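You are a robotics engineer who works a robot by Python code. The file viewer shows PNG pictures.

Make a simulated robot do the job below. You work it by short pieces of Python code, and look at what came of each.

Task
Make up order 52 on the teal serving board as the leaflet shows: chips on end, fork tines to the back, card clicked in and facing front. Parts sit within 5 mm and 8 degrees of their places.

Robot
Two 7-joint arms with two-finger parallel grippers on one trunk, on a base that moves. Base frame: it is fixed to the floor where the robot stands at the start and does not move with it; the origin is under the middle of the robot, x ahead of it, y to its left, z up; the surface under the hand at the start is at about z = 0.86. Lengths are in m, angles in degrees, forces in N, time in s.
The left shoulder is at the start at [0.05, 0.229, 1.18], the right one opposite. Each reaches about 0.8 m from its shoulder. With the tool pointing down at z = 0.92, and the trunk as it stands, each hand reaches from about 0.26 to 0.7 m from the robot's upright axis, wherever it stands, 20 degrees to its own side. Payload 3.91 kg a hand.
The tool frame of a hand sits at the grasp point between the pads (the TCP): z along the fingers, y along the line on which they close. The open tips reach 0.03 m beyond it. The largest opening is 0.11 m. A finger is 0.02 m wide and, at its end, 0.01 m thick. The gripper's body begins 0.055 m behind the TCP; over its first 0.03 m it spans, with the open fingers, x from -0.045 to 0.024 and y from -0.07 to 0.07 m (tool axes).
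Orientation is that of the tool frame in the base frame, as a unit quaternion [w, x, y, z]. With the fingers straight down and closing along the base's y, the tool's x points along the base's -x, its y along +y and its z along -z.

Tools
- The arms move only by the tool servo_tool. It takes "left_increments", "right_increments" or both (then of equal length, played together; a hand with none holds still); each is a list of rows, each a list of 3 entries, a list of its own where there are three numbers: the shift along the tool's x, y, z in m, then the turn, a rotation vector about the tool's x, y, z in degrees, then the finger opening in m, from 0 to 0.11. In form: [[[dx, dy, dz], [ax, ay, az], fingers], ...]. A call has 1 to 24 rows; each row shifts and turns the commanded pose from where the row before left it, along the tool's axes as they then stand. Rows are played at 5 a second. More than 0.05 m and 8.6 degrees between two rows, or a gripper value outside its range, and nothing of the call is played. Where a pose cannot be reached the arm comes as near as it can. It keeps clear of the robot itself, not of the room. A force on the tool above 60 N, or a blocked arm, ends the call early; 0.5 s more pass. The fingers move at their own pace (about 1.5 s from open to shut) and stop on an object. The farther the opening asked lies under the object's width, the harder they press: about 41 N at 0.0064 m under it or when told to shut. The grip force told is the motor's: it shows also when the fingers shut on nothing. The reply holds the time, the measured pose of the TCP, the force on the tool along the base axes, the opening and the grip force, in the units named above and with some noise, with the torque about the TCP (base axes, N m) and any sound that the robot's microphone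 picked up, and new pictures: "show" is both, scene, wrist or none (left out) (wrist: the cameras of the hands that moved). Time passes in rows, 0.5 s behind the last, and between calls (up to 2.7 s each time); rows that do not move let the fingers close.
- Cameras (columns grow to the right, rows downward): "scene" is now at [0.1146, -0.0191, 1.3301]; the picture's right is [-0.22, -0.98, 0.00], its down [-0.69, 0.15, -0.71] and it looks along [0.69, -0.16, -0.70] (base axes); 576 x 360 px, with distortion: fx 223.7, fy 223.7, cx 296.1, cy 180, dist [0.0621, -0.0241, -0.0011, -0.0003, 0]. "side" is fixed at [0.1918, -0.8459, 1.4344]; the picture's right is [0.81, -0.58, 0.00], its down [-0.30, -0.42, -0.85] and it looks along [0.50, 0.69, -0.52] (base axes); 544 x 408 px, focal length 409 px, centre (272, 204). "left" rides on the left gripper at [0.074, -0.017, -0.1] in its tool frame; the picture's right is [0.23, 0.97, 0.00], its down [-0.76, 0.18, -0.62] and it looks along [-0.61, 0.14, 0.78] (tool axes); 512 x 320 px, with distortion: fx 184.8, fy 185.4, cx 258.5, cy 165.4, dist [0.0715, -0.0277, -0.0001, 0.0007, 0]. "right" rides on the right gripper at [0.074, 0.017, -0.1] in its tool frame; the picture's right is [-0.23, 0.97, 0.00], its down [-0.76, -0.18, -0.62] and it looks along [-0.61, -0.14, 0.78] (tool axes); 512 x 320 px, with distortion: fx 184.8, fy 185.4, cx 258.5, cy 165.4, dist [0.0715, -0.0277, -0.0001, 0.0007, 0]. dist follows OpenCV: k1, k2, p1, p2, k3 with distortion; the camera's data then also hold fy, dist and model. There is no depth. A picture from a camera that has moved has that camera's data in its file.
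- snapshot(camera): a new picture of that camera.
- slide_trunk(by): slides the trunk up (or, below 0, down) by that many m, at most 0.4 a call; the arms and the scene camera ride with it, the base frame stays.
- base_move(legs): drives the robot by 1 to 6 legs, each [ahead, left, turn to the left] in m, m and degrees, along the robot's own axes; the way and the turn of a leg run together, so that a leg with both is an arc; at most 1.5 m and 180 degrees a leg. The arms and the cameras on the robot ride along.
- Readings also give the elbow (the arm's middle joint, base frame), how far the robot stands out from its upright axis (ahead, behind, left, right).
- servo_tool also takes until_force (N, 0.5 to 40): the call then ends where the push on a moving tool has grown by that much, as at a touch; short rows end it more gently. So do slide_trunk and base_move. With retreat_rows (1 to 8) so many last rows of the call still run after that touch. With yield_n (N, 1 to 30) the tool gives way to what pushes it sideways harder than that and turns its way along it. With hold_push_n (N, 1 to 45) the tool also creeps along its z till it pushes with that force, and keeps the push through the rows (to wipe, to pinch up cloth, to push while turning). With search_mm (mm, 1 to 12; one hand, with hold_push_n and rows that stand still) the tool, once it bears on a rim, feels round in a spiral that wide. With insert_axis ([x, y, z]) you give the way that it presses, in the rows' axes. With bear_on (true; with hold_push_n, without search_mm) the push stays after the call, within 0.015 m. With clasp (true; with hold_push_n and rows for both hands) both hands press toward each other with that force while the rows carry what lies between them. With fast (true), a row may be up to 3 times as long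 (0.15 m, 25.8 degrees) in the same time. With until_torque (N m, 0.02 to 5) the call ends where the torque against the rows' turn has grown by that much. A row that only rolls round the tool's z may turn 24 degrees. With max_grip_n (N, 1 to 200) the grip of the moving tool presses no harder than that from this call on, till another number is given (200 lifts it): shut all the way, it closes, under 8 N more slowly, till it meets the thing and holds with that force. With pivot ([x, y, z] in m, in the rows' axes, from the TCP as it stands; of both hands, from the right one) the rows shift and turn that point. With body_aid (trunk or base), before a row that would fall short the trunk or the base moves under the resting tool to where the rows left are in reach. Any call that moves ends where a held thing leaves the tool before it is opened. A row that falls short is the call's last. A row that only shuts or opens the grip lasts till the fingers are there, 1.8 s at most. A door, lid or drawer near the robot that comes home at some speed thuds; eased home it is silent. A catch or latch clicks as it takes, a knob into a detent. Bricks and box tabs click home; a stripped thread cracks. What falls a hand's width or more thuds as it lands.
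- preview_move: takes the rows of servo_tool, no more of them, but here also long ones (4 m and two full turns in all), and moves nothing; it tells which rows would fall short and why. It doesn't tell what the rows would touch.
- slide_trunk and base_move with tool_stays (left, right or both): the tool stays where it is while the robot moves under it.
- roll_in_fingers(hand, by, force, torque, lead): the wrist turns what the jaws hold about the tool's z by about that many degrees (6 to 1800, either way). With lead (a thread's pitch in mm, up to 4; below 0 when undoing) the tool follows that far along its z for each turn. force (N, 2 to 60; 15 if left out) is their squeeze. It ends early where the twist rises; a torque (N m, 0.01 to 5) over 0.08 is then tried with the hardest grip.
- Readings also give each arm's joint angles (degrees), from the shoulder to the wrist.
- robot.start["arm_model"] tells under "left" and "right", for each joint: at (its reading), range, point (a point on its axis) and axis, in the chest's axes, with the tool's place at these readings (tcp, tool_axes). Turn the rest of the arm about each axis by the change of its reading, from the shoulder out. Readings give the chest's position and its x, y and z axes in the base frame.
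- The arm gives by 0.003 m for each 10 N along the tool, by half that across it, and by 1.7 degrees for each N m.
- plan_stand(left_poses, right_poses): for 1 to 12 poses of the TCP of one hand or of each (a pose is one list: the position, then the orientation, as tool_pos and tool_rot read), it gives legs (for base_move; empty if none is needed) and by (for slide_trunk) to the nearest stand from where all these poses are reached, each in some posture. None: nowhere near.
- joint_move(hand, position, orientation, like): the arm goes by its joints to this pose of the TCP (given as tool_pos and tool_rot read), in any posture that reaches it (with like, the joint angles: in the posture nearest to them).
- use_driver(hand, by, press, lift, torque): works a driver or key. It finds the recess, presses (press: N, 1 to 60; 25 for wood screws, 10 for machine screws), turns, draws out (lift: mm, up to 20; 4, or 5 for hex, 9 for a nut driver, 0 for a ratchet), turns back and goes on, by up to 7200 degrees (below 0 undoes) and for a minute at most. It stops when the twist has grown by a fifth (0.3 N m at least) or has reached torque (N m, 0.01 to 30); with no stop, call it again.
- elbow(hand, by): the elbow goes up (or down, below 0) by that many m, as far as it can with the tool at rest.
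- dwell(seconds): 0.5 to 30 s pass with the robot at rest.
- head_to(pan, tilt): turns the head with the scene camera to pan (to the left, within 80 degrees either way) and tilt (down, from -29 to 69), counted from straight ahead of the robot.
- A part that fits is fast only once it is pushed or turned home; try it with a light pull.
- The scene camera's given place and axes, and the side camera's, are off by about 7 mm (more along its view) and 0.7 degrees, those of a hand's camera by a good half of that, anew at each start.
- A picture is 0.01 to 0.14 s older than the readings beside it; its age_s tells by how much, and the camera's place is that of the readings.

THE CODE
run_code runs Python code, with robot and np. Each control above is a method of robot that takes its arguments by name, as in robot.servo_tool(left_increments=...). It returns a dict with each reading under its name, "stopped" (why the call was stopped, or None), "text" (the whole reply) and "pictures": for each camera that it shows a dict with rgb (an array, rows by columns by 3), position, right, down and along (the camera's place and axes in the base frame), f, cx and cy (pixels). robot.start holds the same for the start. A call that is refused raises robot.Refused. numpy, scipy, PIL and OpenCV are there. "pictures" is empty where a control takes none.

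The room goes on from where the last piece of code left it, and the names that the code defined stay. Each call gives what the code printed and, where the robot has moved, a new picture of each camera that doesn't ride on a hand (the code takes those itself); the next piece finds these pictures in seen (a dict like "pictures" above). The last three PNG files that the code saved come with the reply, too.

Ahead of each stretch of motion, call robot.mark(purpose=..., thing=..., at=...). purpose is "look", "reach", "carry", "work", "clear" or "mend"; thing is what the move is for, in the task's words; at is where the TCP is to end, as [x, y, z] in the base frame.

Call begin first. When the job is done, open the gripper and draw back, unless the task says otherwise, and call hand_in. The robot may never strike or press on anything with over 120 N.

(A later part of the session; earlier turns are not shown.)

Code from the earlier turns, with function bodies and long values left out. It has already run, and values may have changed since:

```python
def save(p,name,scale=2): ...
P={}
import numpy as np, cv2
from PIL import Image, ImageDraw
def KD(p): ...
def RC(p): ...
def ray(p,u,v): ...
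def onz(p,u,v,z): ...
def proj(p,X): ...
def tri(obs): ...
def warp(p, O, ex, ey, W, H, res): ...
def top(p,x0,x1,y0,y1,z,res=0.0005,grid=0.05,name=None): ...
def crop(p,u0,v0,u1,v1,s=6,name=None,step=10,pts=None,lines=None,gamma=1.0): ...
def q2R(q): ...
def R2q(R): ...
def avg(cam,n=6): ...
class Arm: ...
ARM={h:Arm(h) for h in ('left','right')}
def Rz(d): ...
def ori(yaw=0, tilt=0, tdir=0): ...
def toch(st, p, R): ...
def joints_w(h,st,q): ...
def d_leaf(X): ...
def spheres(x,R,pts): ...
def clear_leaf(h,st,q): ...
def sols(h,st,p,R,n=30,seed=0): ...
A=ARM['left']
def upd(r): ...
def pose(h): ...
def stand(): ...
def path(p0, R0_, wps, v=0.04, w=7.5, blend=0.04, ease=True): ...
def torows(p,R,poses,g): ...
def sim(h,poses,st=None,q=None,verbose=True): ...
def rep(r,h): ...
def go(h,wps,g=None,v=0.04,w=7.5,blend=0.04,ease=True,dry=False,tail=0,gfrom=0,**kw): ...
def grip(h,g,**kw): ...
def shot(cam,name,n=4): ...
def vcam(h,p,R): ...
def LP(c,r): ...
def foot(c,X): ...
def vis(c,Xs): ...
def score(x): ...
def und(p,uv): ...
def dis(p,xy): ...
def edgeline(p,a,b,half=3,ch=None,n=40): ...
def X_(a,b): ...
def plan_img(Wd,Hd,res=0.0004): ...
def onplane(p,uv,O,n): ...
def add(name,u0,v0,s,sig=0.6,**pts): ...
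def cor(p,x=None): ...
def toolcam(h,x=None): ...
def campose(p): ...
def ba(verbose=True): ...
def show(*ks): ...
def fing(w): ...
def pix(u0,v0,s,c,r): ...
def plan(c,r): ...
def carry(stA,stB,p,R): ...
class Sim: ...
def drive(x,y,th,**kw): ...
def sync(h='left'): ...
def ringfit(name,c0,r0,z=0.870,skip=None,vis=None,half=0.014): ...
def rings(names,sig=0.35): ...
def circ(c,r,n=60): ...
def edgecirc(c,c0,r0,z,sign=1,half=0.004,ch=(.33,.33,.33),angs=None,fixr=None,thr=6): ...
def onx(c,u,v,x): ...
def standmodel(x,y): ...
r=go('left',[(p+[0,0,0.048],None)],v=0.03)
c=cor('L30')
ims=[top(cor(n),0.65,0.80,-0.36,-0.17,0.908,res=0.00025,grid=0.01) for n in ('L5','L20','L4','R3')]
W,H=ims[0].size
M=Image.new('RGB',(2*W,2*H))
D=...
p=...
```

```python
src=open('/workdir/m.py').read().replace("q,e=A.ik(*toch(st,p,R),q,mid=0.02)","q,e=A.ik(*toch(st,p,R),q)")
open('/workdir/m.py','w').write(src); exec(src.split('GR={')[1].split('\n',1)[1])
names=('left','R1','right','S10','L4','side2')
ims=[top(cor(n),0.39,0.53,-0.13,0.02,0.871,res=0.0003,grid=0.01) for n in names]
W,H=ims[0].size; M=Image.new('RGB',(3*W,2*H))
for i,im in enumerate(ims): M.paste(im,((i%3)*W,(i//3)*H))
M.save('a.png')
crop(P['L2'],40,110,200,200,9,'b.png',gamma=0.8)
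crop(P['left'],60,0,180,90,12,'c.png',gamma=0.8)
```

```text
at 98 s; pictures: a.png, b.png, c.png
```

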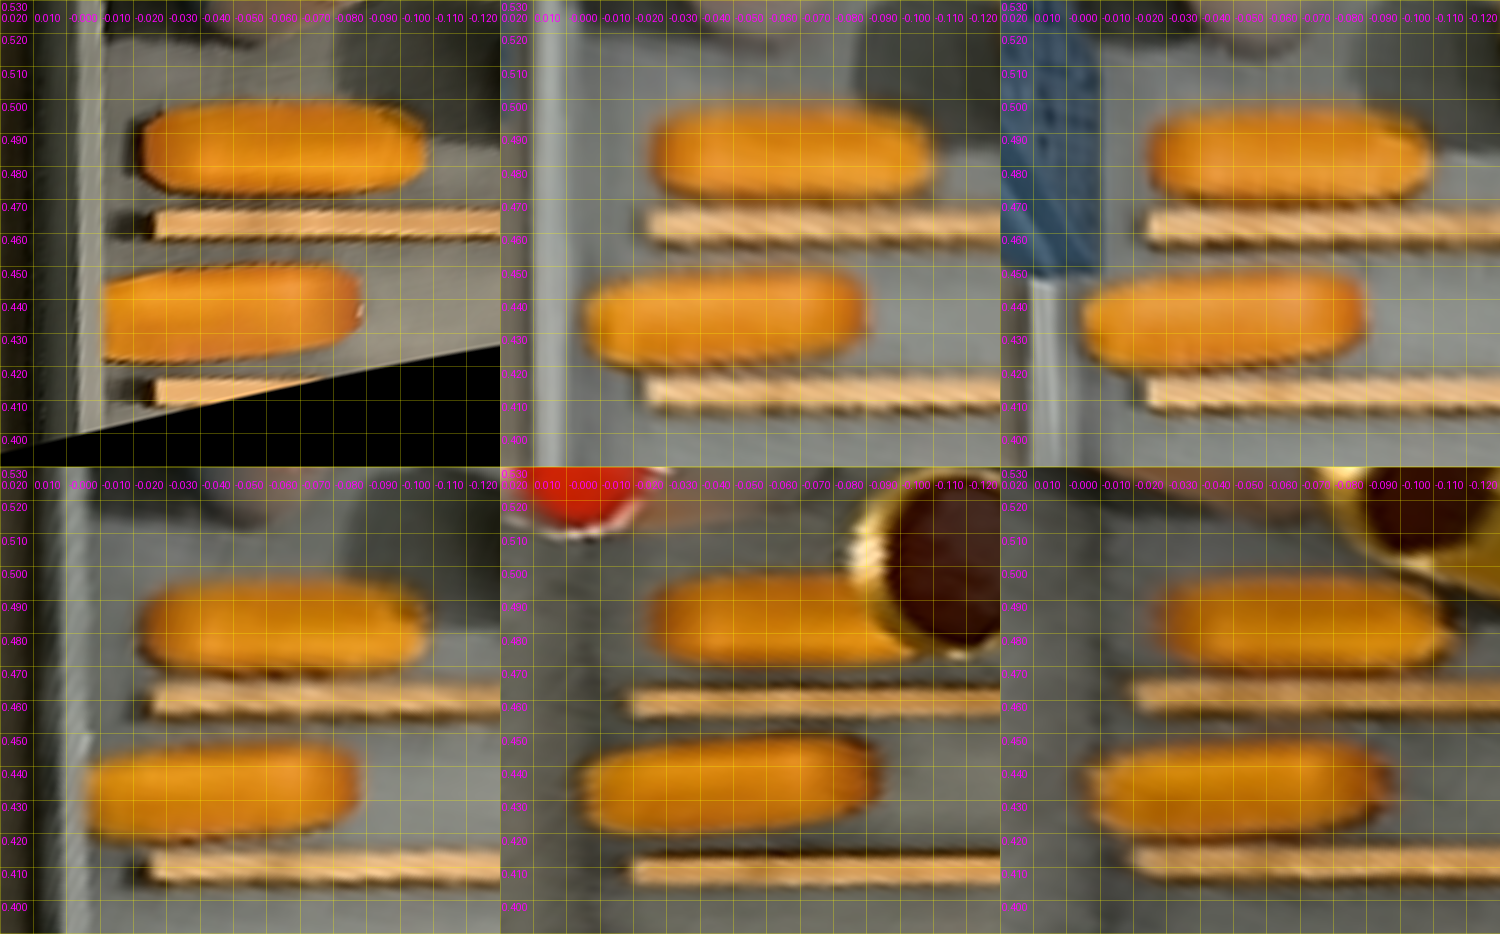

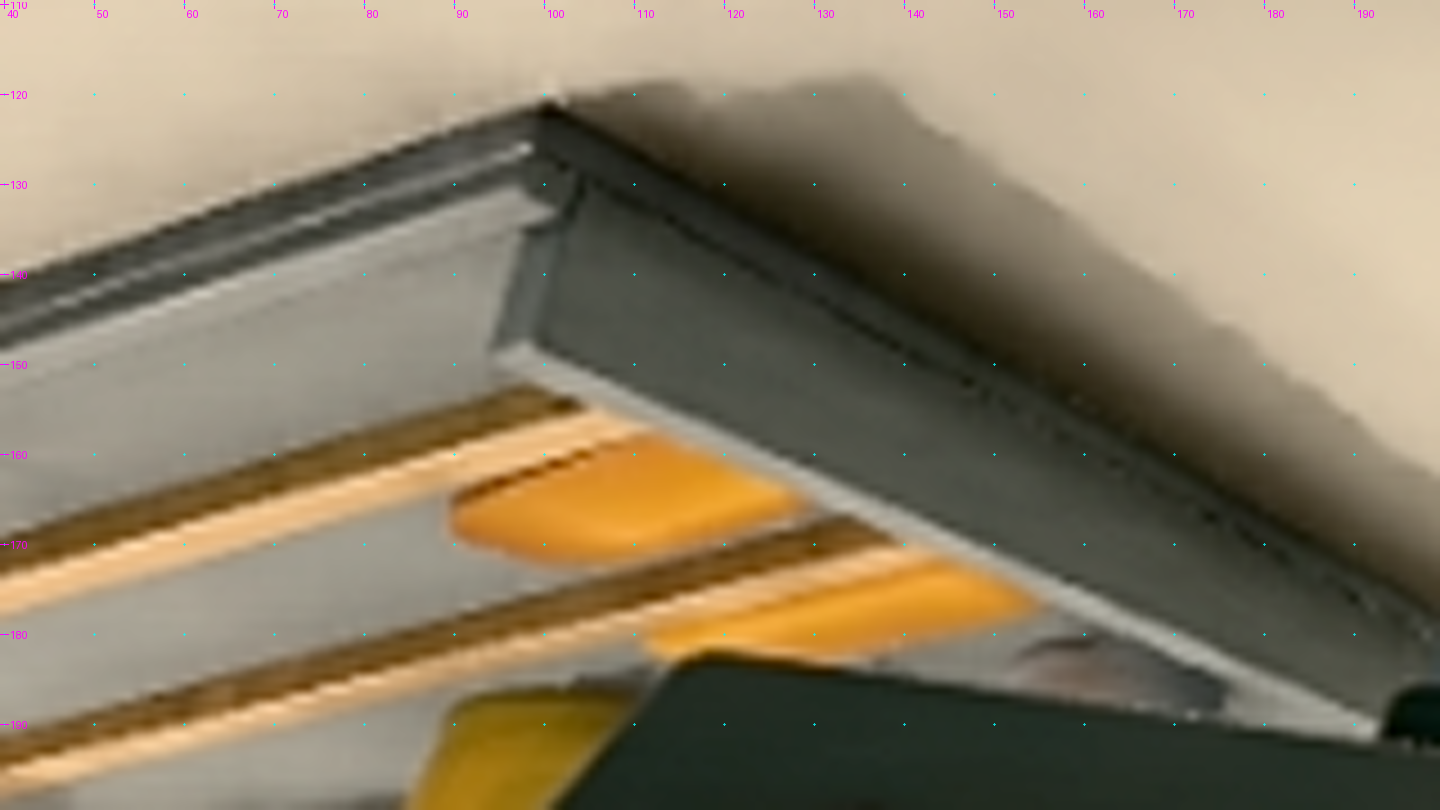

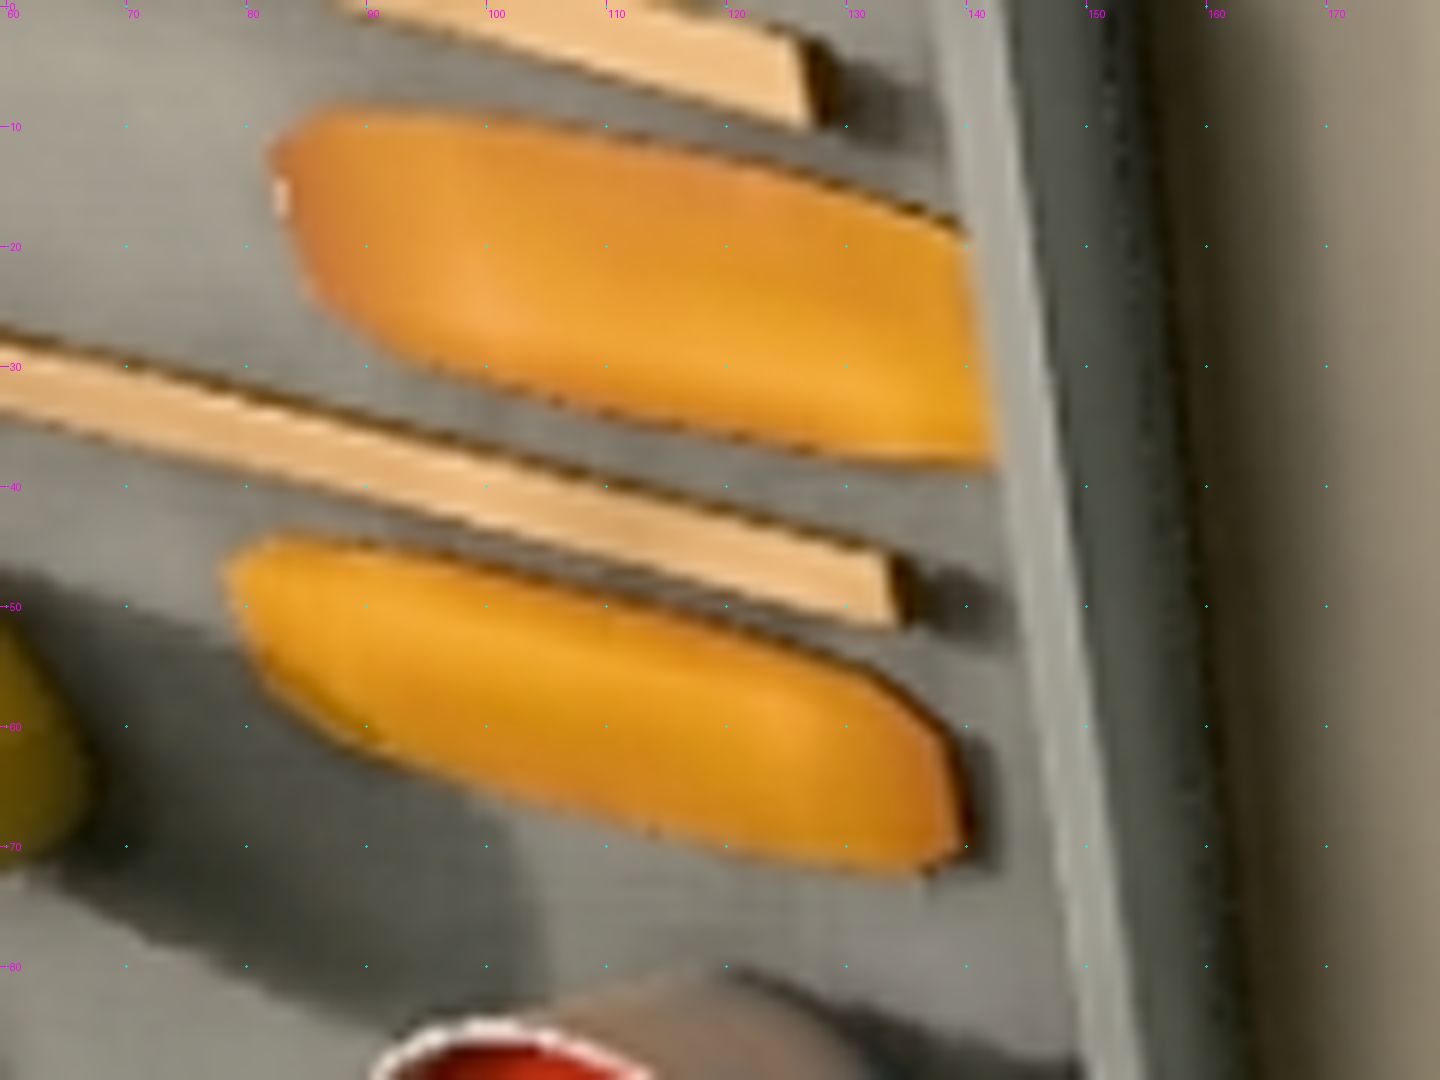

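```python
def ony(c,u,v,y):
    o,d=ray(c,u,v); return o+d*(y-o[1])/d[1]
c=cor('L2')
print('rail2 top front edge',onz(c,*pix(40,110,9,400,672),0.873),'bottom',onx(c,*pix(40,110,9,400,638),0.4572),'top',onx(c,*pix(40,110,9,400,672),0.4572))
print('rail1 bottom',onx(c,*pix(40,110,9,200,484),0.407),'top',onx(c,*pix(40,110,9,200,518),0.407))
print('wall top front corner',tri([(c,*pix(40,110,9,495,355)),(cor('R1'),*pix(150,60,6,1042,20)),(cor('side'),*pix(110,100,4,64,492))]))
c=cor('left'); print('wall top inner edge',[ (z,onz(c,*pix(60,0,12,1000,500),z).round(4)) for z in (0.885,0.89,0.895)])
print('R1',[ (z,onz(cor('R1'),*pix(150,60,6,1040,300),z).round(4),onz(cor('R1'),*pix(150,60,6,1060,300),z).round(4)) for z in (0.89,)])
def simelbow(s,by):
    A=ARM[s.h]; pc,Rc=toch(s.st,s.p,s.R); q=s.q.copy(); z0=joints_w(s.h,s.st,q)[2][3][2]
    for i in range(400):
        x,Rx,pts,ax=A.fk(q,True); J=np.r_[np.cross(ax,x-pts).T,ax.T]; n=np.linalg.svd(J)[2][-1]
        dz=A.fk(q+1e-3*n,True)[2][3][2]-pts[3][2]
        if abs(dz)<5e-6: break
        q2,e=A.ik(pc,Rc,q+0.01*n*np.sign(dz*by))
        if e>5e-4 or (np.minimum(q2-A.rng[:,0],A.rng[:,1]-q2)<0.05).any(): break
        q=q2
        if abs(joints_w(s.h,s.st,q)[2][3][2]-z0)>=abs(by): break
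    s.q=q; print('elbow         ',np.degrees(q).round(0),joints_w(s.h,s.st,q)[2][3].round(3))
Sim.elbow=simelbow
import copy
TT=35
def chip_pick(cx,cy,h,zc=0.871,t=TT,back=0.024,zlow=None):
    R=ori(h,t,h); hd=np.array([np.cos(np.radians(h)),np.sin(np.radians(h)),0])
    corner=np.array([cx,cy,0.8675 if zlow is None else zlow])-hd*back
    return corner-R@[0.01,0,0.03],R
SA=(0.106,-0.07,-45,1.279)
Rpl=ori(180,90-TT,0)
for eb in (0,0.06,0.1):
    print('--- elbow',eb)
    s=Sim(); s.go('leave',[([0.76,0.42,1.16],None),([0.72,0.07,1.08],ori(113))]); s.drive(SA)
    s.go('bk pick',[([0.717,-0.287,0.99],ori(112.3)),([0.717,-0.287,0.912],None)])
    s.go('bk up',[([0.717,-0.287,1.0],None),([0.72,-0.05,1.0],ori(190))])
    if eb: s.elbow(eb)
    s.go('bk place',[([0.816,0.2675,0.98],ori(270)),([0.816,0.2675,0.916],None)])
    s.go('up',[([0.816,0.2675,1.0],None)])
    for nm,cp in dict(c3_0=(0.444,-0.287,0),c3_180=(0.444,-0.287,180),c4_0=(0.58,-0.18,0),c4_180=(0.58,-0.18,180),c5_0=(0.652,-0.034,0),c5_180=(0.652,-0.034,180),c6_110=(0.765,-0.475,110),c6_290=(0.765,-0.475,290),c2_90=(0.485,-0.065,90),c2_270=(0.485,-0.065,270)).items():
        if eb==0.06:
            u=copy.deepcopy(s); p,R=chip_pick(*cp)
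            u.go(nm,[([0.7,0.0,1.03],ori((270+cp[2])/2)),(p+[0,0,0.06],R),(p,R)]); u.go('   place',[(p+[0,0,0.1],R),([0.77,0.28,1.04],Rpl),([0.775,0.288,0.965],Rpl)])
    u=copy.deepcopy(s); u.go('place direct',[([0.775,0.288,0.965],Rpl)])
```

```text
rail2 top front edge [ 0.4602587  -0.13661209  0.873     ] bottom [ 0.4572     -0.13413343  0.86809323] top [ 0.4572     -0.13145733  0.87505654]
rail1 bottom [ 0.407      -0.10004201  0.86830747] top [ 0.407      -0.09718922  0.87452734]
wall top front corner (array([ 0.37841254, -0.00174192,  0.88805801]), array([0.0011, 0.0018, 0.001 ]))
wall top inner edge [(0.885, array([ 0.4459, -0.0046,  0.885 ])), (0.89, array([ 0.4448, -0.0022,  0.89  ])), (0.895, array([4.437e-01, 1.000e-04, 8.950e-01]))]
R1 [(0.89, array([ 0.4949, -0.0043,  0.89  ]), array([0.4971, 0.0048, 0.89  ]))]
--- elbow 0
leave          sim n 15 err 0.0001 marg 10 leaf 0.054 q [  75.   34.  -63.   63. -110.  101.    3.] elbow [0.6   0.341 1.22 ]
drive (0.106, -0.07, -45, 1.279) tcp [ 0.719 -0.288  1.08 ] leaf 0.054
bk pick        sim n 6 err 0.0000 marg 16 leaf 0.195 q [  62.   29.  -67.   52. -115.   82.   -3.] elbow [ 0.575 -0.027  1.153]
bk up          sim n 14 err 0.0002 marg 22 leaf 0.042 q [  45.   74.  -52.   96. -102.   86.   73.] elbow [0.568 0.208 1.217]
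bk place       sim n 14 err 0.0000 marg 31 leaf 0.042 q [ 30.  83. -62.  44. -70.  63.  90.] elbow [0.545 0.247 1.234]
up             sim n 4 err 0.0002 marg 44 leaf 0.052 q [ 33.  93. -59.  54. -72.  71.  94.] elbow [0.53  0.269 1.283]
place direct   sim n 15 err 0.0001 marg 1 leaf -0.038 q [ 107.  128. -132.   95. -163.   18.   68.] elbow [0.362 0.355 1.214]
--- elbow 0.06
leave          sim n 15 err 0.0001 marg 10 leaf 0.054 q [  75.   34.  -63.   63. -110.  101.    3.] elbow [0.6   0.341 1.22 ]
drive (0.106, -0.07, -45, 1.279) tcp [ 0.719 -0.288  1.08 ] leaf 0.054
bk pick        sim n 6 err 0.0000 marg 16 leaf 0.195 q [  62.   29.  -67.   52. -115.   82.   -3.] elbow [ 0.575 -0.027  1.153]
bk up          sim n 14 err 0.0002 marg 22 leaf 0.042 q [  45.   74.  -52.   96. -102.   86.   73.] elbow [0.568 0.208 1.217]
elbow          [  93.   76. -110.   96.  -91.   73.   75.] [0.579 0.201 1.278]
bk place       sim n 14 err 0.0001 marg 22 leaf 0.066 q [  78.   82. -125.   44.  -53.   58.   86.] elbow [0.557 0.234 1.255]
up             sim n 4 err 0.0000 marg 23 leaf 0.070 q [  96.   93. -116.   54.  -78.   74.   95.] elbow [0.526 0.273 1.271]
c3_0           sim n 40 err 0.0000 marg 21 leaf 0.070 q [  82.    2. -126.  103. -124.   89.  -22.] elbow [ 0.517 -0.162  1.222]
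   place       sim n 30 err 0.0392 marg 1 leaf -0.046 q [ 133.  144. -127.   95. -137.   32.   15.] elbow [0.321 0.314 1.106]
c3_180         sim n 20 err 0.0001 marg 33 leaf 0.070 q [  73.   32. -106.   78.  -61.   65.   78.] elbow [ 0.592 -0.021  1.193]
   place       sim n 22 err 0.0000 marg 14 leaf -0.039 q [ 115.  133. -131.   95. -150.   21.   49.] elbow [0.346 0.349 1.183]
c4_0           sim n 40 err 0.0000 marg 16 leaf 0.070 q [  83.   35. -131.  117. -142.   83.  -33.] elbow [ 0.604 -0.008  1.236]
   place       sim n 30 err 0.0002 marg 1 leaf -0.045 q [ 131.  143. -127.   95. -137.   31.   18.] elbow [0.323 0.318 1.113]
c4_180         sim n 18 err 0.0001 marg 33 leaf 0.070 q [  74.   46. -109.   67.  -55.   76.   54.] elbow [0.606 0.049 1.211]
   place       sim n 18 err 0.0000 marg 14 leaf -0.039 q [ 115.  133. -131.   95. -150.   21.   47.] elbow [0.345 0.348 1.181]
c5_0           sim n 40 err 0.0000 marg 2 leaf 0.070 q [  80.   71. -132.  125. -162.   71.  -50.] elbow [0.585 0.184 1.247]
   place       sim n 30 err 0.0001 marg 1 leaf -0.046 q [ 136.  146. -125.   95. -136.   34.   12.] elbow [0.32  0.306 1.094]
c5_180         sim n 18 err 0.0001 marg 29 leaf 0.070 q [  75.   59. -114.   60.  -54.   82.   34.] elbow [0.602 0.121 1.226]
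   place       sim n 18 err 0.0000 marg 13 leaf -0.040 q [ 117.  134. -131.   95. -148.   22.   44.] elbow [0.342 0.346 1.174]
c6_110         sim n 27 err 0.2425 marg 1 leaf 0.070 q [  78.   -6. -108.    3.  -75.  101.  -15.] elbow [ 0.476 -0.192  1.211]
   place       sim n 26 err 0.2377 marg 1 leaf -0.042 q [  7.  63.  43.   3. -78.  48. -85.] elbow [0.523 0.235 1.151]
c6_290         sim n 22 err 0.0136 marg 1 leaf 0.071 q [  70.    7. -108.   13.  -54.   34.  148.] elbow [ 0.522 -0.134  1.168]
   place       sim n 24 err 0.0001 marg 1 leaf -0.040 q [ 116.  134. -131.   95. -149.   21.   46.] elbow [0.344 0.348 1.178]
c2_90          sim n 28 err 0.0000 marg 21 leaf 0.070 q [  79.   39. -121.  108.  -95.   89.   27.] elbow [0.605 0.013 1.219]
   place       sim n 22 err 0.0000 marg 7 leaf -0.042 q [ 126.  140. -129.   95. -140.   27.   26.] elbow [0.328 0.331 1.135]
c2_270         sim n 16 err 0.0180 marg 1 leaf 0.011 q [  90.  102. -146.  130. -125.   15.  171.] elbow [0.483 0.309 1.263]
   place       sim n 22 err 0.0080 marg 1 leaf -0.038 q [ 107.  128. -132.   95. -163.   18.   68.] elbow [0.362 0.355 1.214]
place direct   sim n 15 err 0.0001 marg 1 leaf -0.038 q [ 107.  128. -132.   95. -163.   18.   69.] elbow [0.362 0.355 1.215]
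--- elbow 0.1
leave          sim n 15 err 0.0001 marg 10 leaf 0.054 q [  75.   34.  -63.   63. -110.  101.    3.] elbow [0.6   0.341 1.22 ]
drive (0.106, -0.07, -45, 1.279) tcp [ 0.719 -0.288  1.08 ] leaf 0.054
bk pick        sim n 6 err 0.0000 marg 16 leaf 0.195 q [  62.   29.  -67.   52. -115.   82.   -3.] elbow [ 0.575 -0.027  1.153]
bk up          sim n 14 err 0.0002 marg 22 leaf 0.042 q [  45.   74.  -52.   96. -102.   86.   73.] elbow [0.568 0.208 1.217]
elbow          [ 118.   71. -142.   96.  -83.   64.   74.] [0.583 0.186 1.318]
bk place       sim n 14 err 0.0002 marg 1 leaf 0.056 q [  91.   80. -146.   44.  -44.   56.   84.] elbow [0.563 0.226 1.264]
up             sim n 4 err 0.0000 marg 1 leaf 0.066 q [ 120.   94. -137.   54.  -81.   75.   95.] elbow [0.524 0.274 1.264]
place direct   sim n 15 err 0.0001 marg 6 leaf -0.039 q [ 109.  130. -132.   95. -158.   19.   62.] elbow [0.357 0.353 1.205]
at 98 s; pictures: none, as the robot has not moved
```

```python
def best(h,st,p,R,n=24):
    S=sols(h,st,p,R,n=n); S=[(min(clear_leaf(h,st,q),0.06)+0.001*min(m,15),clear_leaf(h,st,q),m,q) for m,q in S if m>6]
    if not S: return None
    return max(S,key=lambda t:t[0])
keys=dict(chipF=([0.775,0.288,0.965],Rpl),chipB=([0.825,0.288,0.965],Rpl),s1=([0.656,0.353,0.925],ori(90)),avo=([0.665,0.506,0.905],ori(90)),rice=([0.718,0.54,0.91],ori(90)),bowl=([0.701,0.41,0.93],ori(0,25,90)))
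for h,sts in (('right',[(0.105,0.1,0),(0.105,0.25,0),(0.105,0.05,45),(0.105,0.2,45),(0.105,0.33,45),(0.105,0.33,20)]),('left',[(0.105,0.1,-45),(0.105,0.28,-45),(0.105,0.0,0),(0.105,0.2,0),(0.105,0.25,-20)])):
    for st in sts:
        print(h,st,end=': ')
        for k,(p,R) in keys.items():
            b=best(h,(*st,1.279),p,R,n=14); print(k,None if b is None else '%.3f/%d'%(b[1],b[2]),end='  ')
        print()
```

```text
right (0.105, 0.1, 0): chipF None  chipB None  s1 None  avo None  rice None  bowl None  
right (0.105, 0.25, 0): chipF 0.016/18  chipB None  s1 None  avo None  rice None  bowl None  
right (0.105, 0.05, 45): chipF 0.061/36  chipB 0.091/45  s1 0.056/37  avo None  rice None  bowl 0.061/31  
right (0.105, 0.2, 45): chipF 0.062/37  chipB 0.071/46  s1 0.077/37  avo -0.013/33  rice None  bowl 0.101/61  
right (0.105, 0.33, 45): chipF 0.054/15  chipB 0.081/45  s1 0.071/42  avo 0.025/39  rice 0.084/12  bowl 0.093/52  
right (0.105, 0.33, 20): chipF 0.040/17  chipB 0.060/59  s1 0.062/13  avo -0.014/16  rice None  bowl 0.067/37  
left (0.105, 0.1, -45): chipF 0.033/33  chipB 0.056/44  s1 0.064/40  avo 0.068/40  rice 0.083/48  bowl 0.090/45  
left (0.105, 0.28, -45): chipF 0.019/37  chipB 0.019/47  s1 0.061/36  avo 0.091/25  rice 0.078/49  bowl 0.072/32  
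left (0.105, 0.0, 0): chipF -0.029/33  chipB 0.008/11  s1 -0.017/38  avo -0.019/16  rice None  bowl 0.024/8  
left (0.105, 0.2, 0): chipF -0.038/40  chipB -0.034/32  s1 -0.019/35  avo -0.034/40  rice 0.016/10  bowl 0.024/22  
left (0.105, 0.25, -20): chipF -0.038/19  chipB -0.036/58  s1 -0.005/38  avo -0.002/47  rice 0.059/10  bowl 0.063/24
at 98 s; pictures: none, as the robot has not moved
```

```python
for st in ((0.106,-0.07,-45,1.279),(0.106,0.05,-45,1.279)):
    S=sols('left',st,[0.775,0.288,0.965],Rpl,n=50)
    L=sorted([(round(clear_leaf('left',st,q),3),round(m),np.degrees(q).round().tolist(),joints_w('left',st,q)[2][3].round(2).tolist()) for m,q in S if m>6],reverse=True)
    print(st); [print('  ',l) for l in L[:6]]
SR=(0.105,0.04,45,1.279)
s=Sim('right'); s.go('out',[([0.22+0.12,-0.045-0.13,1.15],ori(0))]); s.drive(SR)
s.go('bk pick',[([0.717,-0.287,0.99],ori(112.3)),([0.717,-0.287,0.912],None)])
s.go('bk up',[([0.717,-0.287,1.0],None),([0.72,-0.05,1.0],ori(190))])
s.go('bk place',[([0.816,0.2675,0.98],ori(270)),([0.816,0.2675,0.916],None)])
s.go('up',[([0.816,0.2675,1.0],None)])
for nm,cp in dict(c3_0=(0.444,-0.287,0),c3_180=(0.444,-0.287,180),c4_0=(0.58,-0.18,0),c4_180=(0.58,-0.18,180),c5_0=(0.652,-0.034,0),c5_180=(0.652,-0.034,180),c6_110=(0.765,-0.475,110),c6_290=(0.765,-0.475,290),c2_90=(0.485,-0.065,90),c2_270=(0.485,-0.065,270)).items():
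    u=copy.deepcopy(s); p,R=chip_pick(*cp)
    u.go(nm,[([0.7,0.0,1.03],ori((270+cp[2])/2)),(p+[0,0,0.06],R),(p,R)]); u.go('   place',[(p+[0,0,0.1],R),([0.77,0.28,1.04],Rpl),([0.775,0.288,0.965],Rpl)])
```

```text
(0.106, -0.07, -45, 1.279)
   (np.float64(0.063), 22, [76.0, 33.0, 125.0, 95.0, -17.0, -76.0, 69.0], [0.6, 0.02, 1.21])
   (np.float64(0.063), 21, [79.0, 35.0, 126.0, 95.0, -19.0, -75.0, 66.0], [0.61, 0.03, 1.22])
   (np.float64(0.063), 20, [81.0, 37.0, 127.0, 95.0, -20.0, -75.0, 63.0], [0.61, 0.03, 1.23])
   (np.float64(0.063), 19, [83.0, 38.0, 128.0, 95.0, -22.0, -74.0, 61.0], [0.61, 0.04, 1.24])
   (np.float64(0.062), 31, [57.0, 24.0, 116.0, 95.0, -3.0, -80.0, 88.0], [0.56, -0.0, 1.12])
   (np.float64(0.061), 15, [102.0, 49.0, 132.0, 95.0, -32.0, -66.0, 44.0], [0.61, 0.09, 1.3])
(0.106, 0.05, -45, 1.279)
   (np.float64(0.06), 8, [104.0, 33.0, 139.0, 108.0, -17.0, -62.0, 38.0], [0.61, 0.13, 1.33])
   (np.float64(0.057), 18, [87.0, 18.0, 129.0, 108.0, -12.0, -68.0, 61.0], [0.59, 0.05, 1.25])
   (np.float64(0.057), 16, [90.0, 20.0, 131.0, 108.0, -13.0, -67.0, 58.0], [0.59, 0.06, 1.27])
   (np.float64(0.056), 21, [83.0, 14.0, 126.0, 108.0, -10.0, -69.0, 67.0], [0.57, 0.03, 1.23])
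   (np.float64(0.054), 25, [76.0, 10.0, 122.0, 108.0, -7.0, -70.0, 76.0], [0.56, 0.02, 1.19])
   (np.float64(0.047), 13, [157.0, 70.0, 133.0, 108.0, -18.0, -46.0, -20.0], [0.55, 0.35, 1.36])
out            sim n 8 err 0.0000 marg 1 leaf 0.366 q [  87.   35.  -74.   92.   88. -104.   11.] elbow [ 0.05  -0.211  1.269]
drive (0.105, 0.04, 45, 1.279) tcp [0.568 0.274 1.15 ] leaf -0.001
bk pick        sim n 19 err 0.0000 marg 12 leaf 0.004 q [  65.  102. -108.   80.  106.  -49.  -96.] elbow [ 0.489 -0.334  1.293]
bk up          sim n 14 err 0.0001 marg 37 leaf 0.277 q [  69.   87.  -85.   98.   87.  -75. -133.] elbow [ 0.544 -0.281  1.268]
bk place       sim n 14 err 0.2171 marg 1 leaf 0.141 q [  88.   37. -122.   67.   78.  -52. -171.] elbow [ 0.606 -0.025  1.262]
up             sim n 4 err 0.2182 marg 1 leaf 0.148 q [ 103.   46. -122.   71.   81.  -63. -171.] elbow [ 0.61  -0.076  1.319]
c3_0           sim n 40 err 0.2344 marg 1 leaf 0.185 q [  64.  146. -146.  133.  -32.  -22.  119.] elbow [ 0.268 -0.38   1.374]
   place       sim n 30 err 0.0871 marg 1 leaf 0.011 q [  94.   15. -145.   67.   53.  -60.  -53.] elbow [0.566 0.077 1.282]
c3_180         sim n 20 err 0.2208 marg 1 leaf 0.180 q [  76.  114. -130.  102.  103.  -69. -159.] elbow [ 0.426 -0.371  1.294]
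   place       sim n 22 err 0.0001 marg 14 leaf 0.048 q [  73.   28. -100.   67.   25.  -75.  -73.] elbow [0.583 0.014 1.192]
c4_0           sim n 40 err 0.2344 marg 1 leaf 0.185 q [ 103.  146. -146.  134.   12.  -47.   67.] elbow [ 0.262 -0.386  1.208]
   place       sim n 30 err 0.0296 marg 1 leaf 0.021 q [  94.   15. -146.   67.   54.  -59.  -53.] elbow [0.565 0.079 1.283]
c4_180         sim n 18 err 0.2207 marg 1 leaf 0.182 q [  73.   89. -118.   82.  117.  -76. -154.] elbow [ 0.536 -0.29   1.263]
   place       sim n 18 err 0.0000 marg 20 leaf 0.052 q [  77.   27. -108.   67.   29.  -73.  -69.] elbow [0.585 0.021 1.208]
c5_0           sim n 40 err 0.2344 marg 1 leaf 0.185 q [  76.   80. -129.  126.   13.  -68.  126.] elbow [ 0.561 -0.256  1.25 ]
   place       sim n 30 err 0.0000 marg 6 leaf 0.023 q [  91.   19. -137.   67.   48.  -63.  -56.] elbow [0.575 0.063 1.268]
c5_180         sim n 18 err 0.2207 marg 1 leaf 0.182 q [  69.   65. -106.   62.  121.  -84. -147.] elbow [ 0.592 -0.181  1.221]
   place       sim n 18 err 0.0000 marg 21 leaf 0.052 q [  80.   26. -114.   67.   33.  -71.  -66.] elbow [0.585 0.028 1.222]
c6_110         sim n 27 err 0.2294 marg 1 leaf 0.179 q [   7.   75.   -3.   11.  100. -101. -160.] elbow [ 0.535 -0.277  1.2  ]
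   place       sim n 26 err 0.1854 marg 1 leaf 0.075 q [-65. 146.  29.  97.  46. -54. -51.] elbow [ 0.593 -0.031  1.374]
c6_290         sim n 22 err 0.2770 marg 1 leaf 0.088 q [-65. 107. -27.  65. -78.  19. -67.] elbow [ 0.571 -0.242  1.297]
   place       sim n 24 err 0.1222 marg 1 leaf 0.075 q [ -65.  146.   29.   97. -134.   54.  129.] elbow [ 0.593 -0.031  1.374]
c2_90          sim n 28 err 0.2308 marg 1 leaf 0.167 q [  75.  115. -139.  126.  109.  -11.  -75.] elbow [ 0.419 -0.374  1.295]
   place       sim n 22 err 0.0001 marg 3 leaf 0.041 q [ 70.  28. -94.  67.  21. -76. -76.] elbow [0.58  0.009 1.179]
c2_270         sim n 16 err 0.1891 marg 1 leaf 0.095 q [  92.   47. -145.  121.   80.  -74. -150.] elbow [ 0.613 -0.086  1.271]
   place       sim n 22 err 0.0000 marg 2 leaf 0.041 q [  87.   22. -128.   67.   42.  -67.  -60.] elbow [0.581 0.047 1.25 ]
at 98 s; pictures: none, as the robot has not moved
```

```python
sync()
SR=(0.105,0.04,45,1.279)
sl=Sim('left'); wl=[([0.74,0.46,1.19],None),([0.47,0.19,1.21],None)]; sl.go('park',wl)
s0=stand()
for t in np.linspace(0,1,7):
    st=tuple(np.array(s0)*(1-t)+np.array(SR)*t); S=spheres(*joints_w('left',st,sl.q)); print('  y max %.3f leaf %.3f'%((S[:,1]+S[:,3]).max(),clear_leaf('left',st,sl.q)),end='')
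print()
s=Sim('right'); s.drive(SR)
s.go('bk pick',[([0.62,-0.12,1.12],ori(-20)),([0.717,-0.287,0.99],ori(-67.7)),([0.717,-0.287,0.912],None)])
s.go('bk up',[([0.717,-0.287,1.0],None),([0.72,-0.05,1.0],ori(10))])
s.go('bk place',[([0.816,0.2675,0.98],ori(90)),([0.816,0.2675,0.916],None)])
s.go('up',[([0.816,0.2675,1.0],None)])
for nm,cp in dict(c3_180=(0.444,-0.287,180),c4_180=(0.58,-0.18,180),c5_180=(0.652,-0.034,180),c6_290=(0.765,-0.475,-70),c2_90=(0.485,-0.065,90),c2_270=(0.485,-0.065,-90)).items():
    u=copy.deepcopy(s); p,R=chip_pick(*cp); h=cp[2]
    u.go(nm,[([0.7,0.0,1.03],ori((90+h)/2)),(p+[0,0,0.06],R),(p,R)]); u.go('   place',[(p+[0,0,0.1],R),([0.68,0.0,1.05],ori((180+h)/2,15,0)),([0.77,0.28,1.04],Rpl),([0.775,0.288,0.965],Rpl)])
```

```text
park           sim n 15 err 0.0002 marg 1 leaf 0.036 q [ 86.  50. -59. 128. -74. 114.  35.] elbow [0.615 0.422 1.275]
  y max 0.492 leaf 0.062  y max 0.578 leaf 0.043  y max 0.645 leaf 0.042  y max 0.688 leaf 0.058  y max 0.700 leaf 0.112  y max 0.677 leaf 0.189  y max 0.618 leaf 0.261
drive (0.105, 0.04, 45, 1.279) tcp [0.438 0.158 1.298] leaf 0.170
bk pick        sim n 20 err 0.0000 marg 1 leaf 0.146 q [  82.  103. -120.   80.  100.  -54.   85.] elbow [ 0.479 -0.342  1.277]
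bk up          sim n 14 err 0.0001 marg 32 leaf 0.286 q [  84.   87. -100.   99.   87.  -74.   47.] elbow [ 0.545 -0.281  1.272]
bk place       sim n 14 err 0.0402 marg 1 leaf 0.097 q [  74.   12. -103.    3.  107.  -73.  -54.] elbow [0.541 0.09  1.189]
up             sim n 4 err 0.0357 marg 1 leaf 0.099 q [  82.   12. -113.    3.  115.  -81.  -54.] elbow [0.549 0.096 1.229]
c3_180         sim n 20 err 0.0007 marg 5 leaf 0.128 q [ 104.  129. -137.  102.   87.  -89. -157.] elbow [ 0.357 -0.387  1.22 ]
   place       sim n 22 err 0.0000 marg 13 leaf 0.051 q [  84.   24. -121.   67.   38.  -69.  -63.] elbow [0.584 0.038 1.237]
c4_180         sim n 18 err 0.0005 marg 2 leaf 0.128 q [  99.   88. -145.   82.  119.  -75. -155.] elbow [ 0.539 -0.287  1.266]
   place       sim n 20 err 0.0002 marg 5 leaf 0.051 q [  86.   23. -126.   67.   41.  -67.  -61.] elbow [0.582 0.044 1.246]
c5_180         sim n 18 err 0.0005 marg 5 leaf 0.128 q [  81.   62. -127.   62.  132.  -79. -151.] elbow [ 0.601 -0.165  1.243]
   place       sim n 20 err 0.0000 marg 20 leaf 0.051 q [  86.   23. -126.   67.   41.  -67.  -61.] elbow [0.582 0.045 1.247]
c6_290         sim n 25 err 0.1831 marg 1 leaf 0.111 q [  31.   64. -133.    3.  156.  -47.   60.] elbow [ 0.542 -0.231  1.144]
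   place       sim n 40 err 0.2392 marg 1 leaf -0.006 q [  69.   -5. -146.    3.   81.  -53.  -90.] elbow [0.475 0.139 1.154]
c2_90          sim n 17 err 0.0009 marg 1 leaf 0.128 q [ 109.  144. -146.  126.   84.  -46.  -67.] elbow [ 0.279 -0.382  1.186]
   place       sim n 22 err 0.0000 marg 2 leaf 0.051 q [  84.   24. -123.   67.   39.  -69.  -63.] elbow [0.583 0.039 1.239]
c2_270         sim n 28 err 0.2678 marg 1 leaf 0.088 q [  49.    3. -146.    3.  122.  -98.  147.] elbow [0.464 0.069 1.064]
   place       sim n 42 err 0.2855 marg 1 leaf -0.006 q [  69.   -5. -146.    3.   81.  -53.  -90.] elbow [0.475 0.139 1.154]
at 98 s; pictures: none, as the robot has not moved
```

```python
robot.mark(purpose="reach", thing="basket", at=[0.717,-0.287,0.912])
sync()
w=[([0.78,0.46,1.165],None),([0.72,0.08,1.07],ori(112))]
go('left',w,g=0.10,dry=True)
r=go('left',w,g=0.10,gfrom=3)
r=drive(0.106,-0.062,-45)
sync()
r=go('left',[([0.717,-0.287,0.99],ori(112.3))],v=0.035)
print(sync()[0]); shot('left','L31',8)
crop(P['L31'],130,20,400,220,5,'a.png')
top(cor('L31'),0.65,0.79,-0.36,-0.21,0.911,res=0.00015,grid=0.01,name='b.png')
```

```text
sim n 15 err 0.0001 marg 10 leaf 0.050 q [  74.   36.  -63.   66. -110.  100.    2.] elbow [0.601 0.353 1.214]
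every row is in reach
t 101.1 left pos [0.7168 0.0799 1.0706] z [-0.004  0.005 -1.   ] y [-0.926 -0.377  0.002] F [-0.4, 0.0, -0.3] T [0.02, 0.02, 0.01] w 0.0999 gf 0.1
   q [74.3, 36.1, -63.7, 66.2, -108.5, 100.1, 2.8] elb [0.604, 0.3509, 1.2145] leaf 0.051 stand [  0.106   0.288 -45.049   1.278] stop None ["left joints allow a turn about the tool's z of: [170.0, -180.0]"]
   miss mm [-3.2 -0.1  0.6] deg 0.40
t 103.9 left pos [ 0.7266 -0.2618  1.0719] z [-0.002  0.004 -1.   ] y [-0.925 -0.379  0.001] F [-0.3, -0.1, -0.3] T [0.02, 0.01, -0.01] w 0.0999 gf 0.1
   q [74.2, 36.2, -63.7, 66.4, -108.5, 100.1, 2.8] elb [0.6094, 0.0134, 1.2156] leaf 0.182 stand [  0.113  -0.056 -44.87    1.279] stop None []
   xyh [0.1147, -0.0617, -45.0] out [0.677, 0.295, 0.469, 0.486]
t 105.1 left pos [ 0.7174 -0.2879  0.9903] z [-0.002  0.004 -1.   ] y [-0.925 -0.379  0.001] F [-0.3, -0.4, 0.7] T [-0.01, 0.0, 0.01] w 0.0999 gf 0.2
   q [68.6, 30.4, -66.6, 58.9, -111.8, 90.7, 1.7] elb [0.5944, -0.0126, 1.1856] leaf 0.189 stand [  0.114  -0.057 -44.87    1.278] stop None ["left joints allow a turn about the tool's z of: [170.0, -190.0]"]
   miss mm [ 0.4 -0.9  0.3] deg 0.26
[ 0.71750101 -0.28861452  0.99014074]
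at 105 s; pictures: scene, side, a.png, b.png
```

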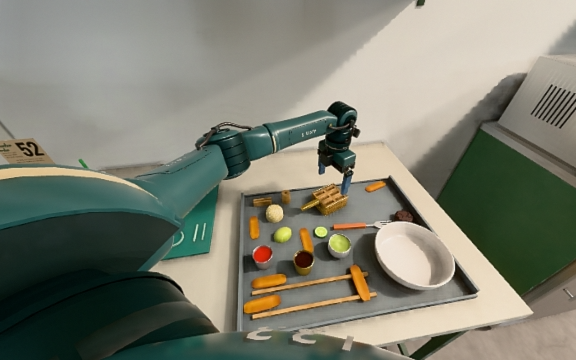

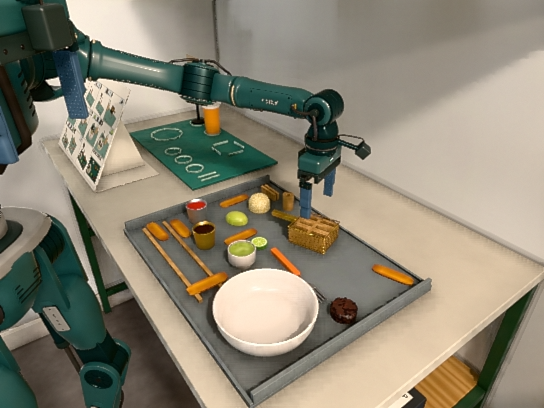

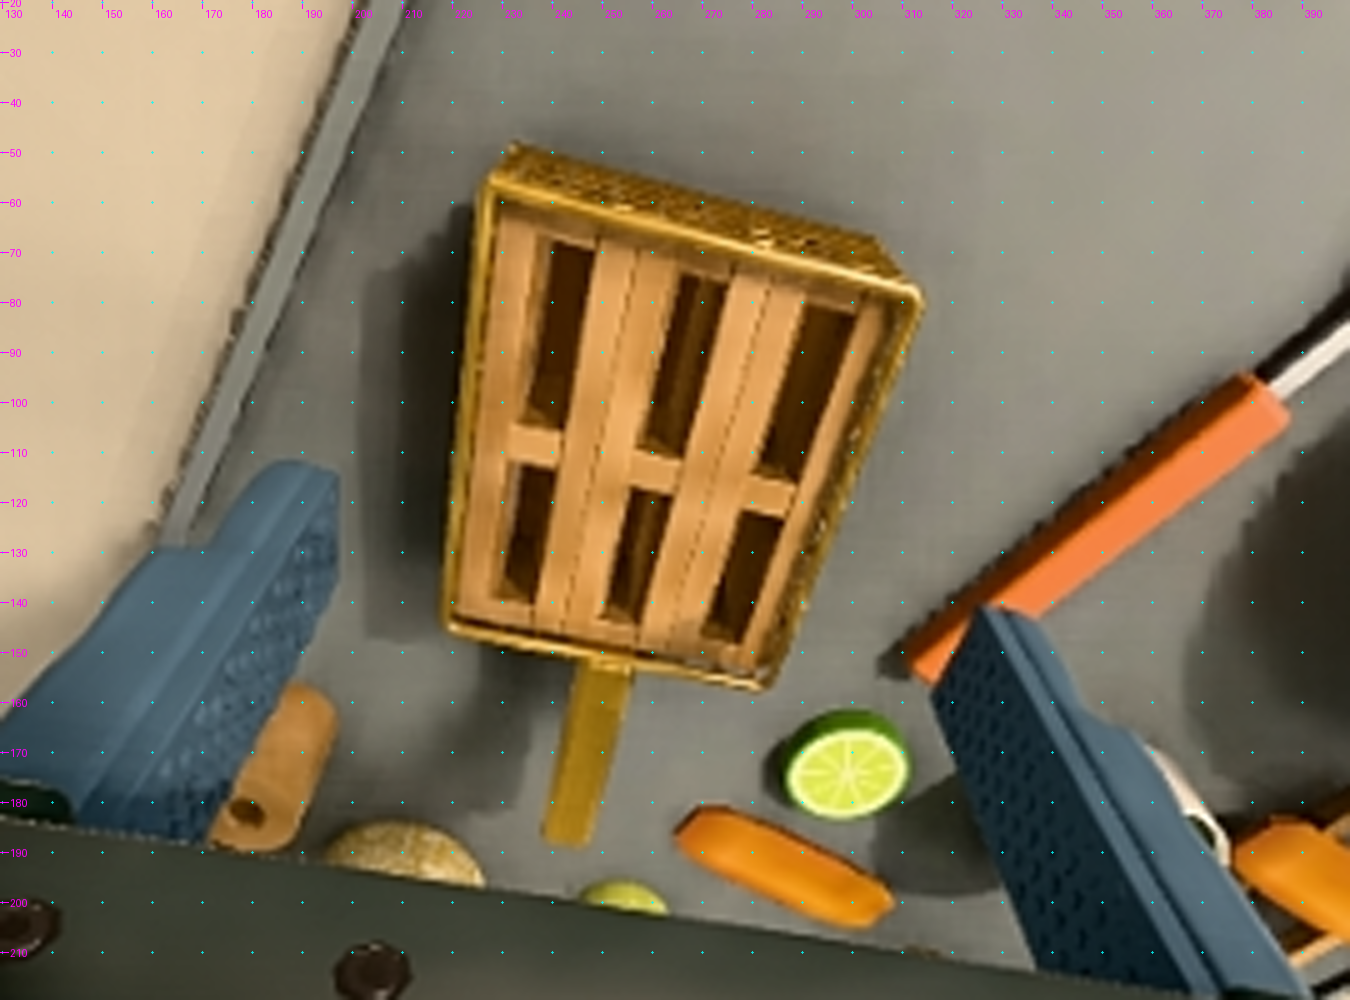

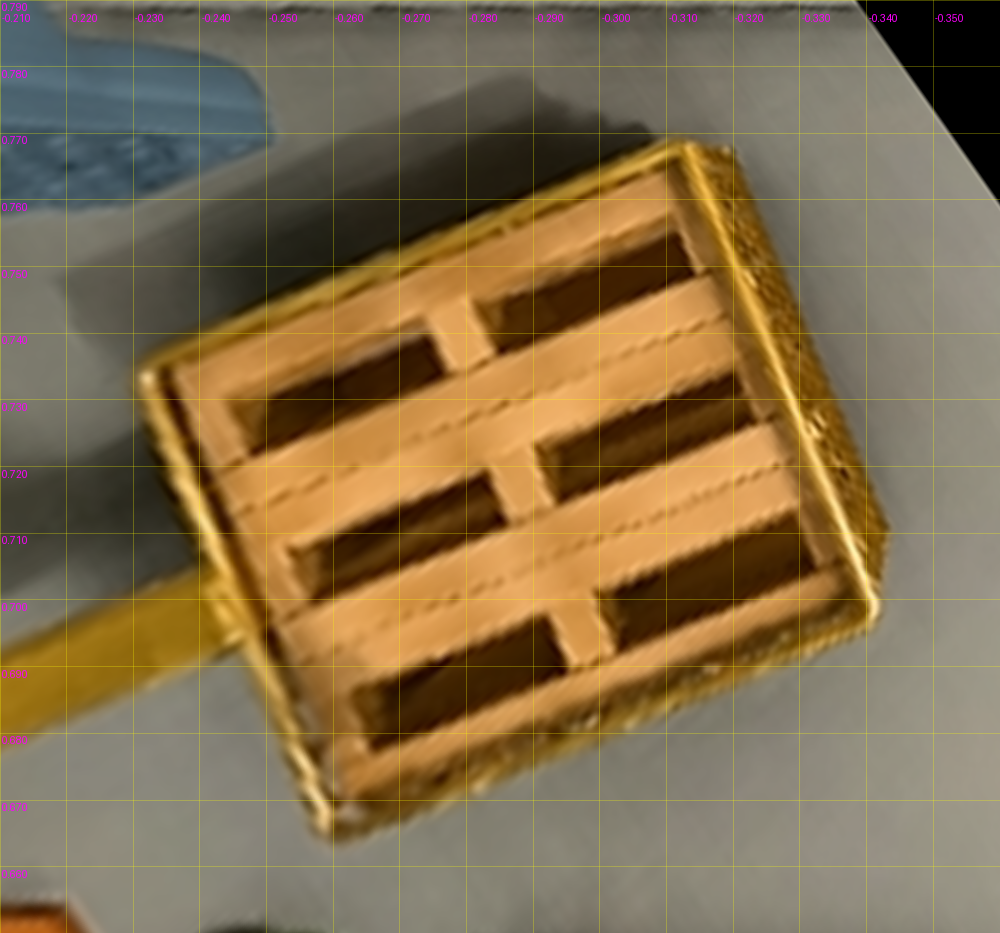

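```python
sync()
t=np.array([0.716,-0.2865,0.913])
r=go('left',[(t,ori(112.2))],g=0.095,v=0.025)
r=grip('left',0.0,max_grip_n=25)
p,R=sync(); BKP=(p.copy(),R.copy()); shot('left','L32',6)
robot.mark(purpose="carry", thing="basket", at=[0.816,0.2675,0.917])
w=[(p+[0,0,0.085],R),([0.70,-0.10,1.03],ori(165)),([0.76,0.14,1.0],ori(240)),([0.816,0.2675,0.965],ori(270))]
go('left',w,dry=True)
crop(P['L32'],130,20,400,220,4,'a.png')
```

```text
t 106.5 left pos [ 0.7171 -0.2869  0.9139] z [ 0.004  0.002 -1.   ] y [-0.925 -0.38  -0.004] F [0.1, 0.2, 0.0] T [-0.02, 0.01, 0.0] w 0.0949 gf 0.0
   q [63.1, 27.1, -68.7, 51.3, -113.9, 81.4, -1.3] elb [0.581, -0.0229, 1.1568] leaf 0.189 stand [  0.114  -0.057 -44.87    1.278] stop None ["left joints allow a turn about the tool's z of: [170.0, -180.0]"]
   miss mm [ 1.1 -0.4  0.9] deg 0.29
t 107.7 left pos [ 0.717  -0.287   0.9138] z [ 0.004 -0.001 -1.   ] y [-0.925 -0.38  -0.004] F [-0.1, -0.7, -0.1] T [-0.01, 0.01, -0.06] w 0.0746 gf 23.6
   q [63.1, 27.1, -68.7, 51.3, -113.9, 81.4, -1.3] elb [0.5803, -0.0254, 1.1548] leaf 0.189 stand [  0.114  -0.057 -44.87    1.278] stop None ["left joints allow a turn about the tool's z of: [170.0, -180.0]"]
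sim n 25 err 0.0000 marg 20 leaf 0.050 q [ 37.  91. -67.  57. -72.  66.  97.] elbow [0.539 0.28  1.273]
every row is in reach
at 108 s; pictures: scene, side, a.png
```

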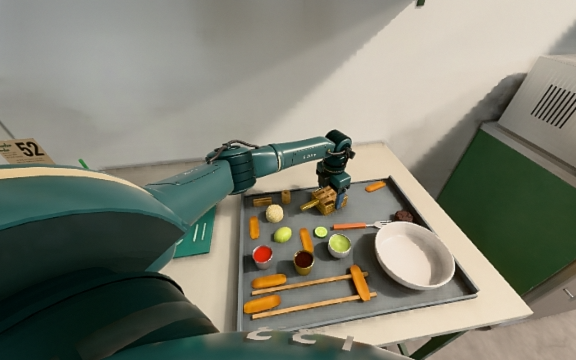

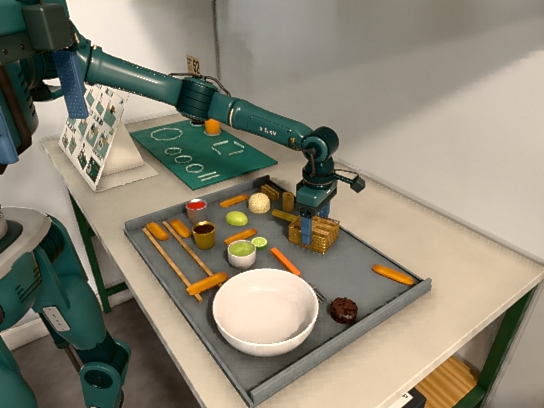

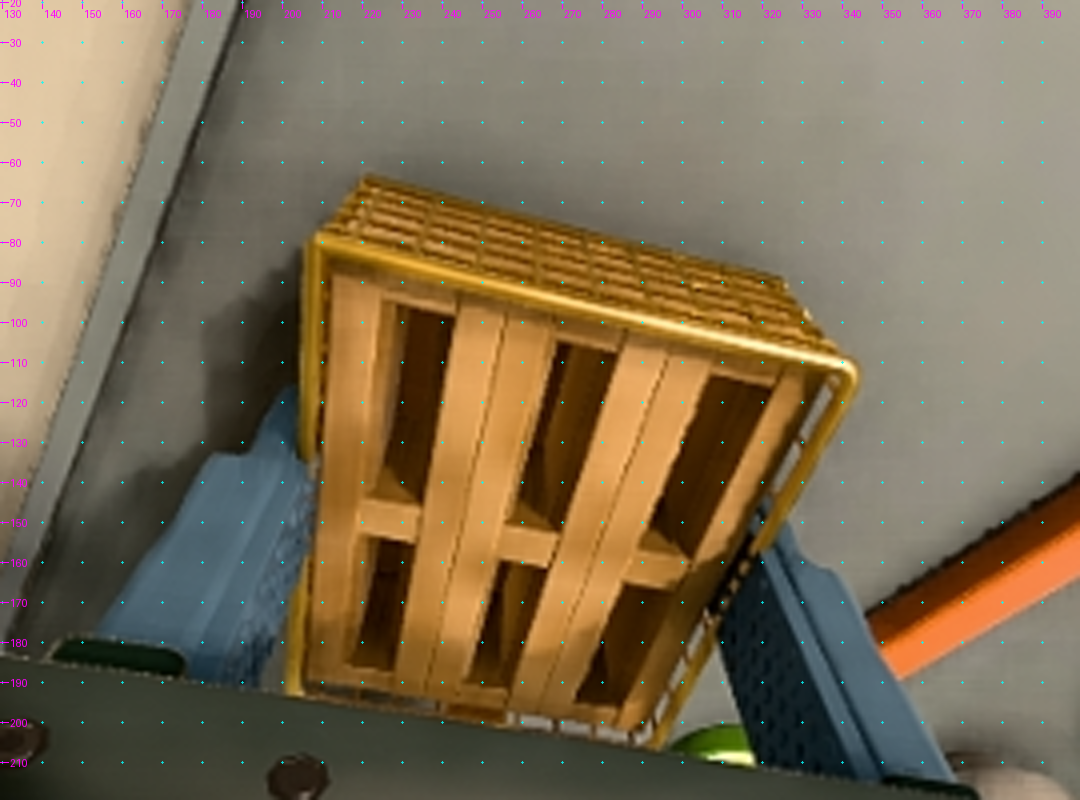

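```python
r=go('left',w,blend=0.03)
print(sync()[0]); shot('left','L33',8); shot('scene','S14',4); shot('side','side10',6)
crop(P['L33'],130,20,400,220,5,'a.png')
top(cor('L33'),0.75,0.89,0.2,0.35,0.876,res=0.00015,grid=0.01,name='b.png')
```

```text
t 114.2 left pos [0.8147 0.2673 0.9654] z [ 0.  0. -1.] y [ 1.    -0.001  0.   ] F [-0.4, -0.5, -1.7] T [0.02, 0.01, 0.0] w 0.0746 gf 23.7
   q [34.8, 91.1, -65.2, 56.7, -71.4, 65.4, 96.6] elb [0.5408, 0.2798, 1.2733] leaf 0.078 stand [  0.114  -0.057 -44.874   1.278] stop None ["left joints allow a turn about the tool's z of: [260.0, -70.0]"]
   miss mm [-1.3 -0.2  0.4] deg 0.08
[0.81563054 0.26796184 0.96471646]
at 114 s; pictures: scene, side, a.png, b.png
```

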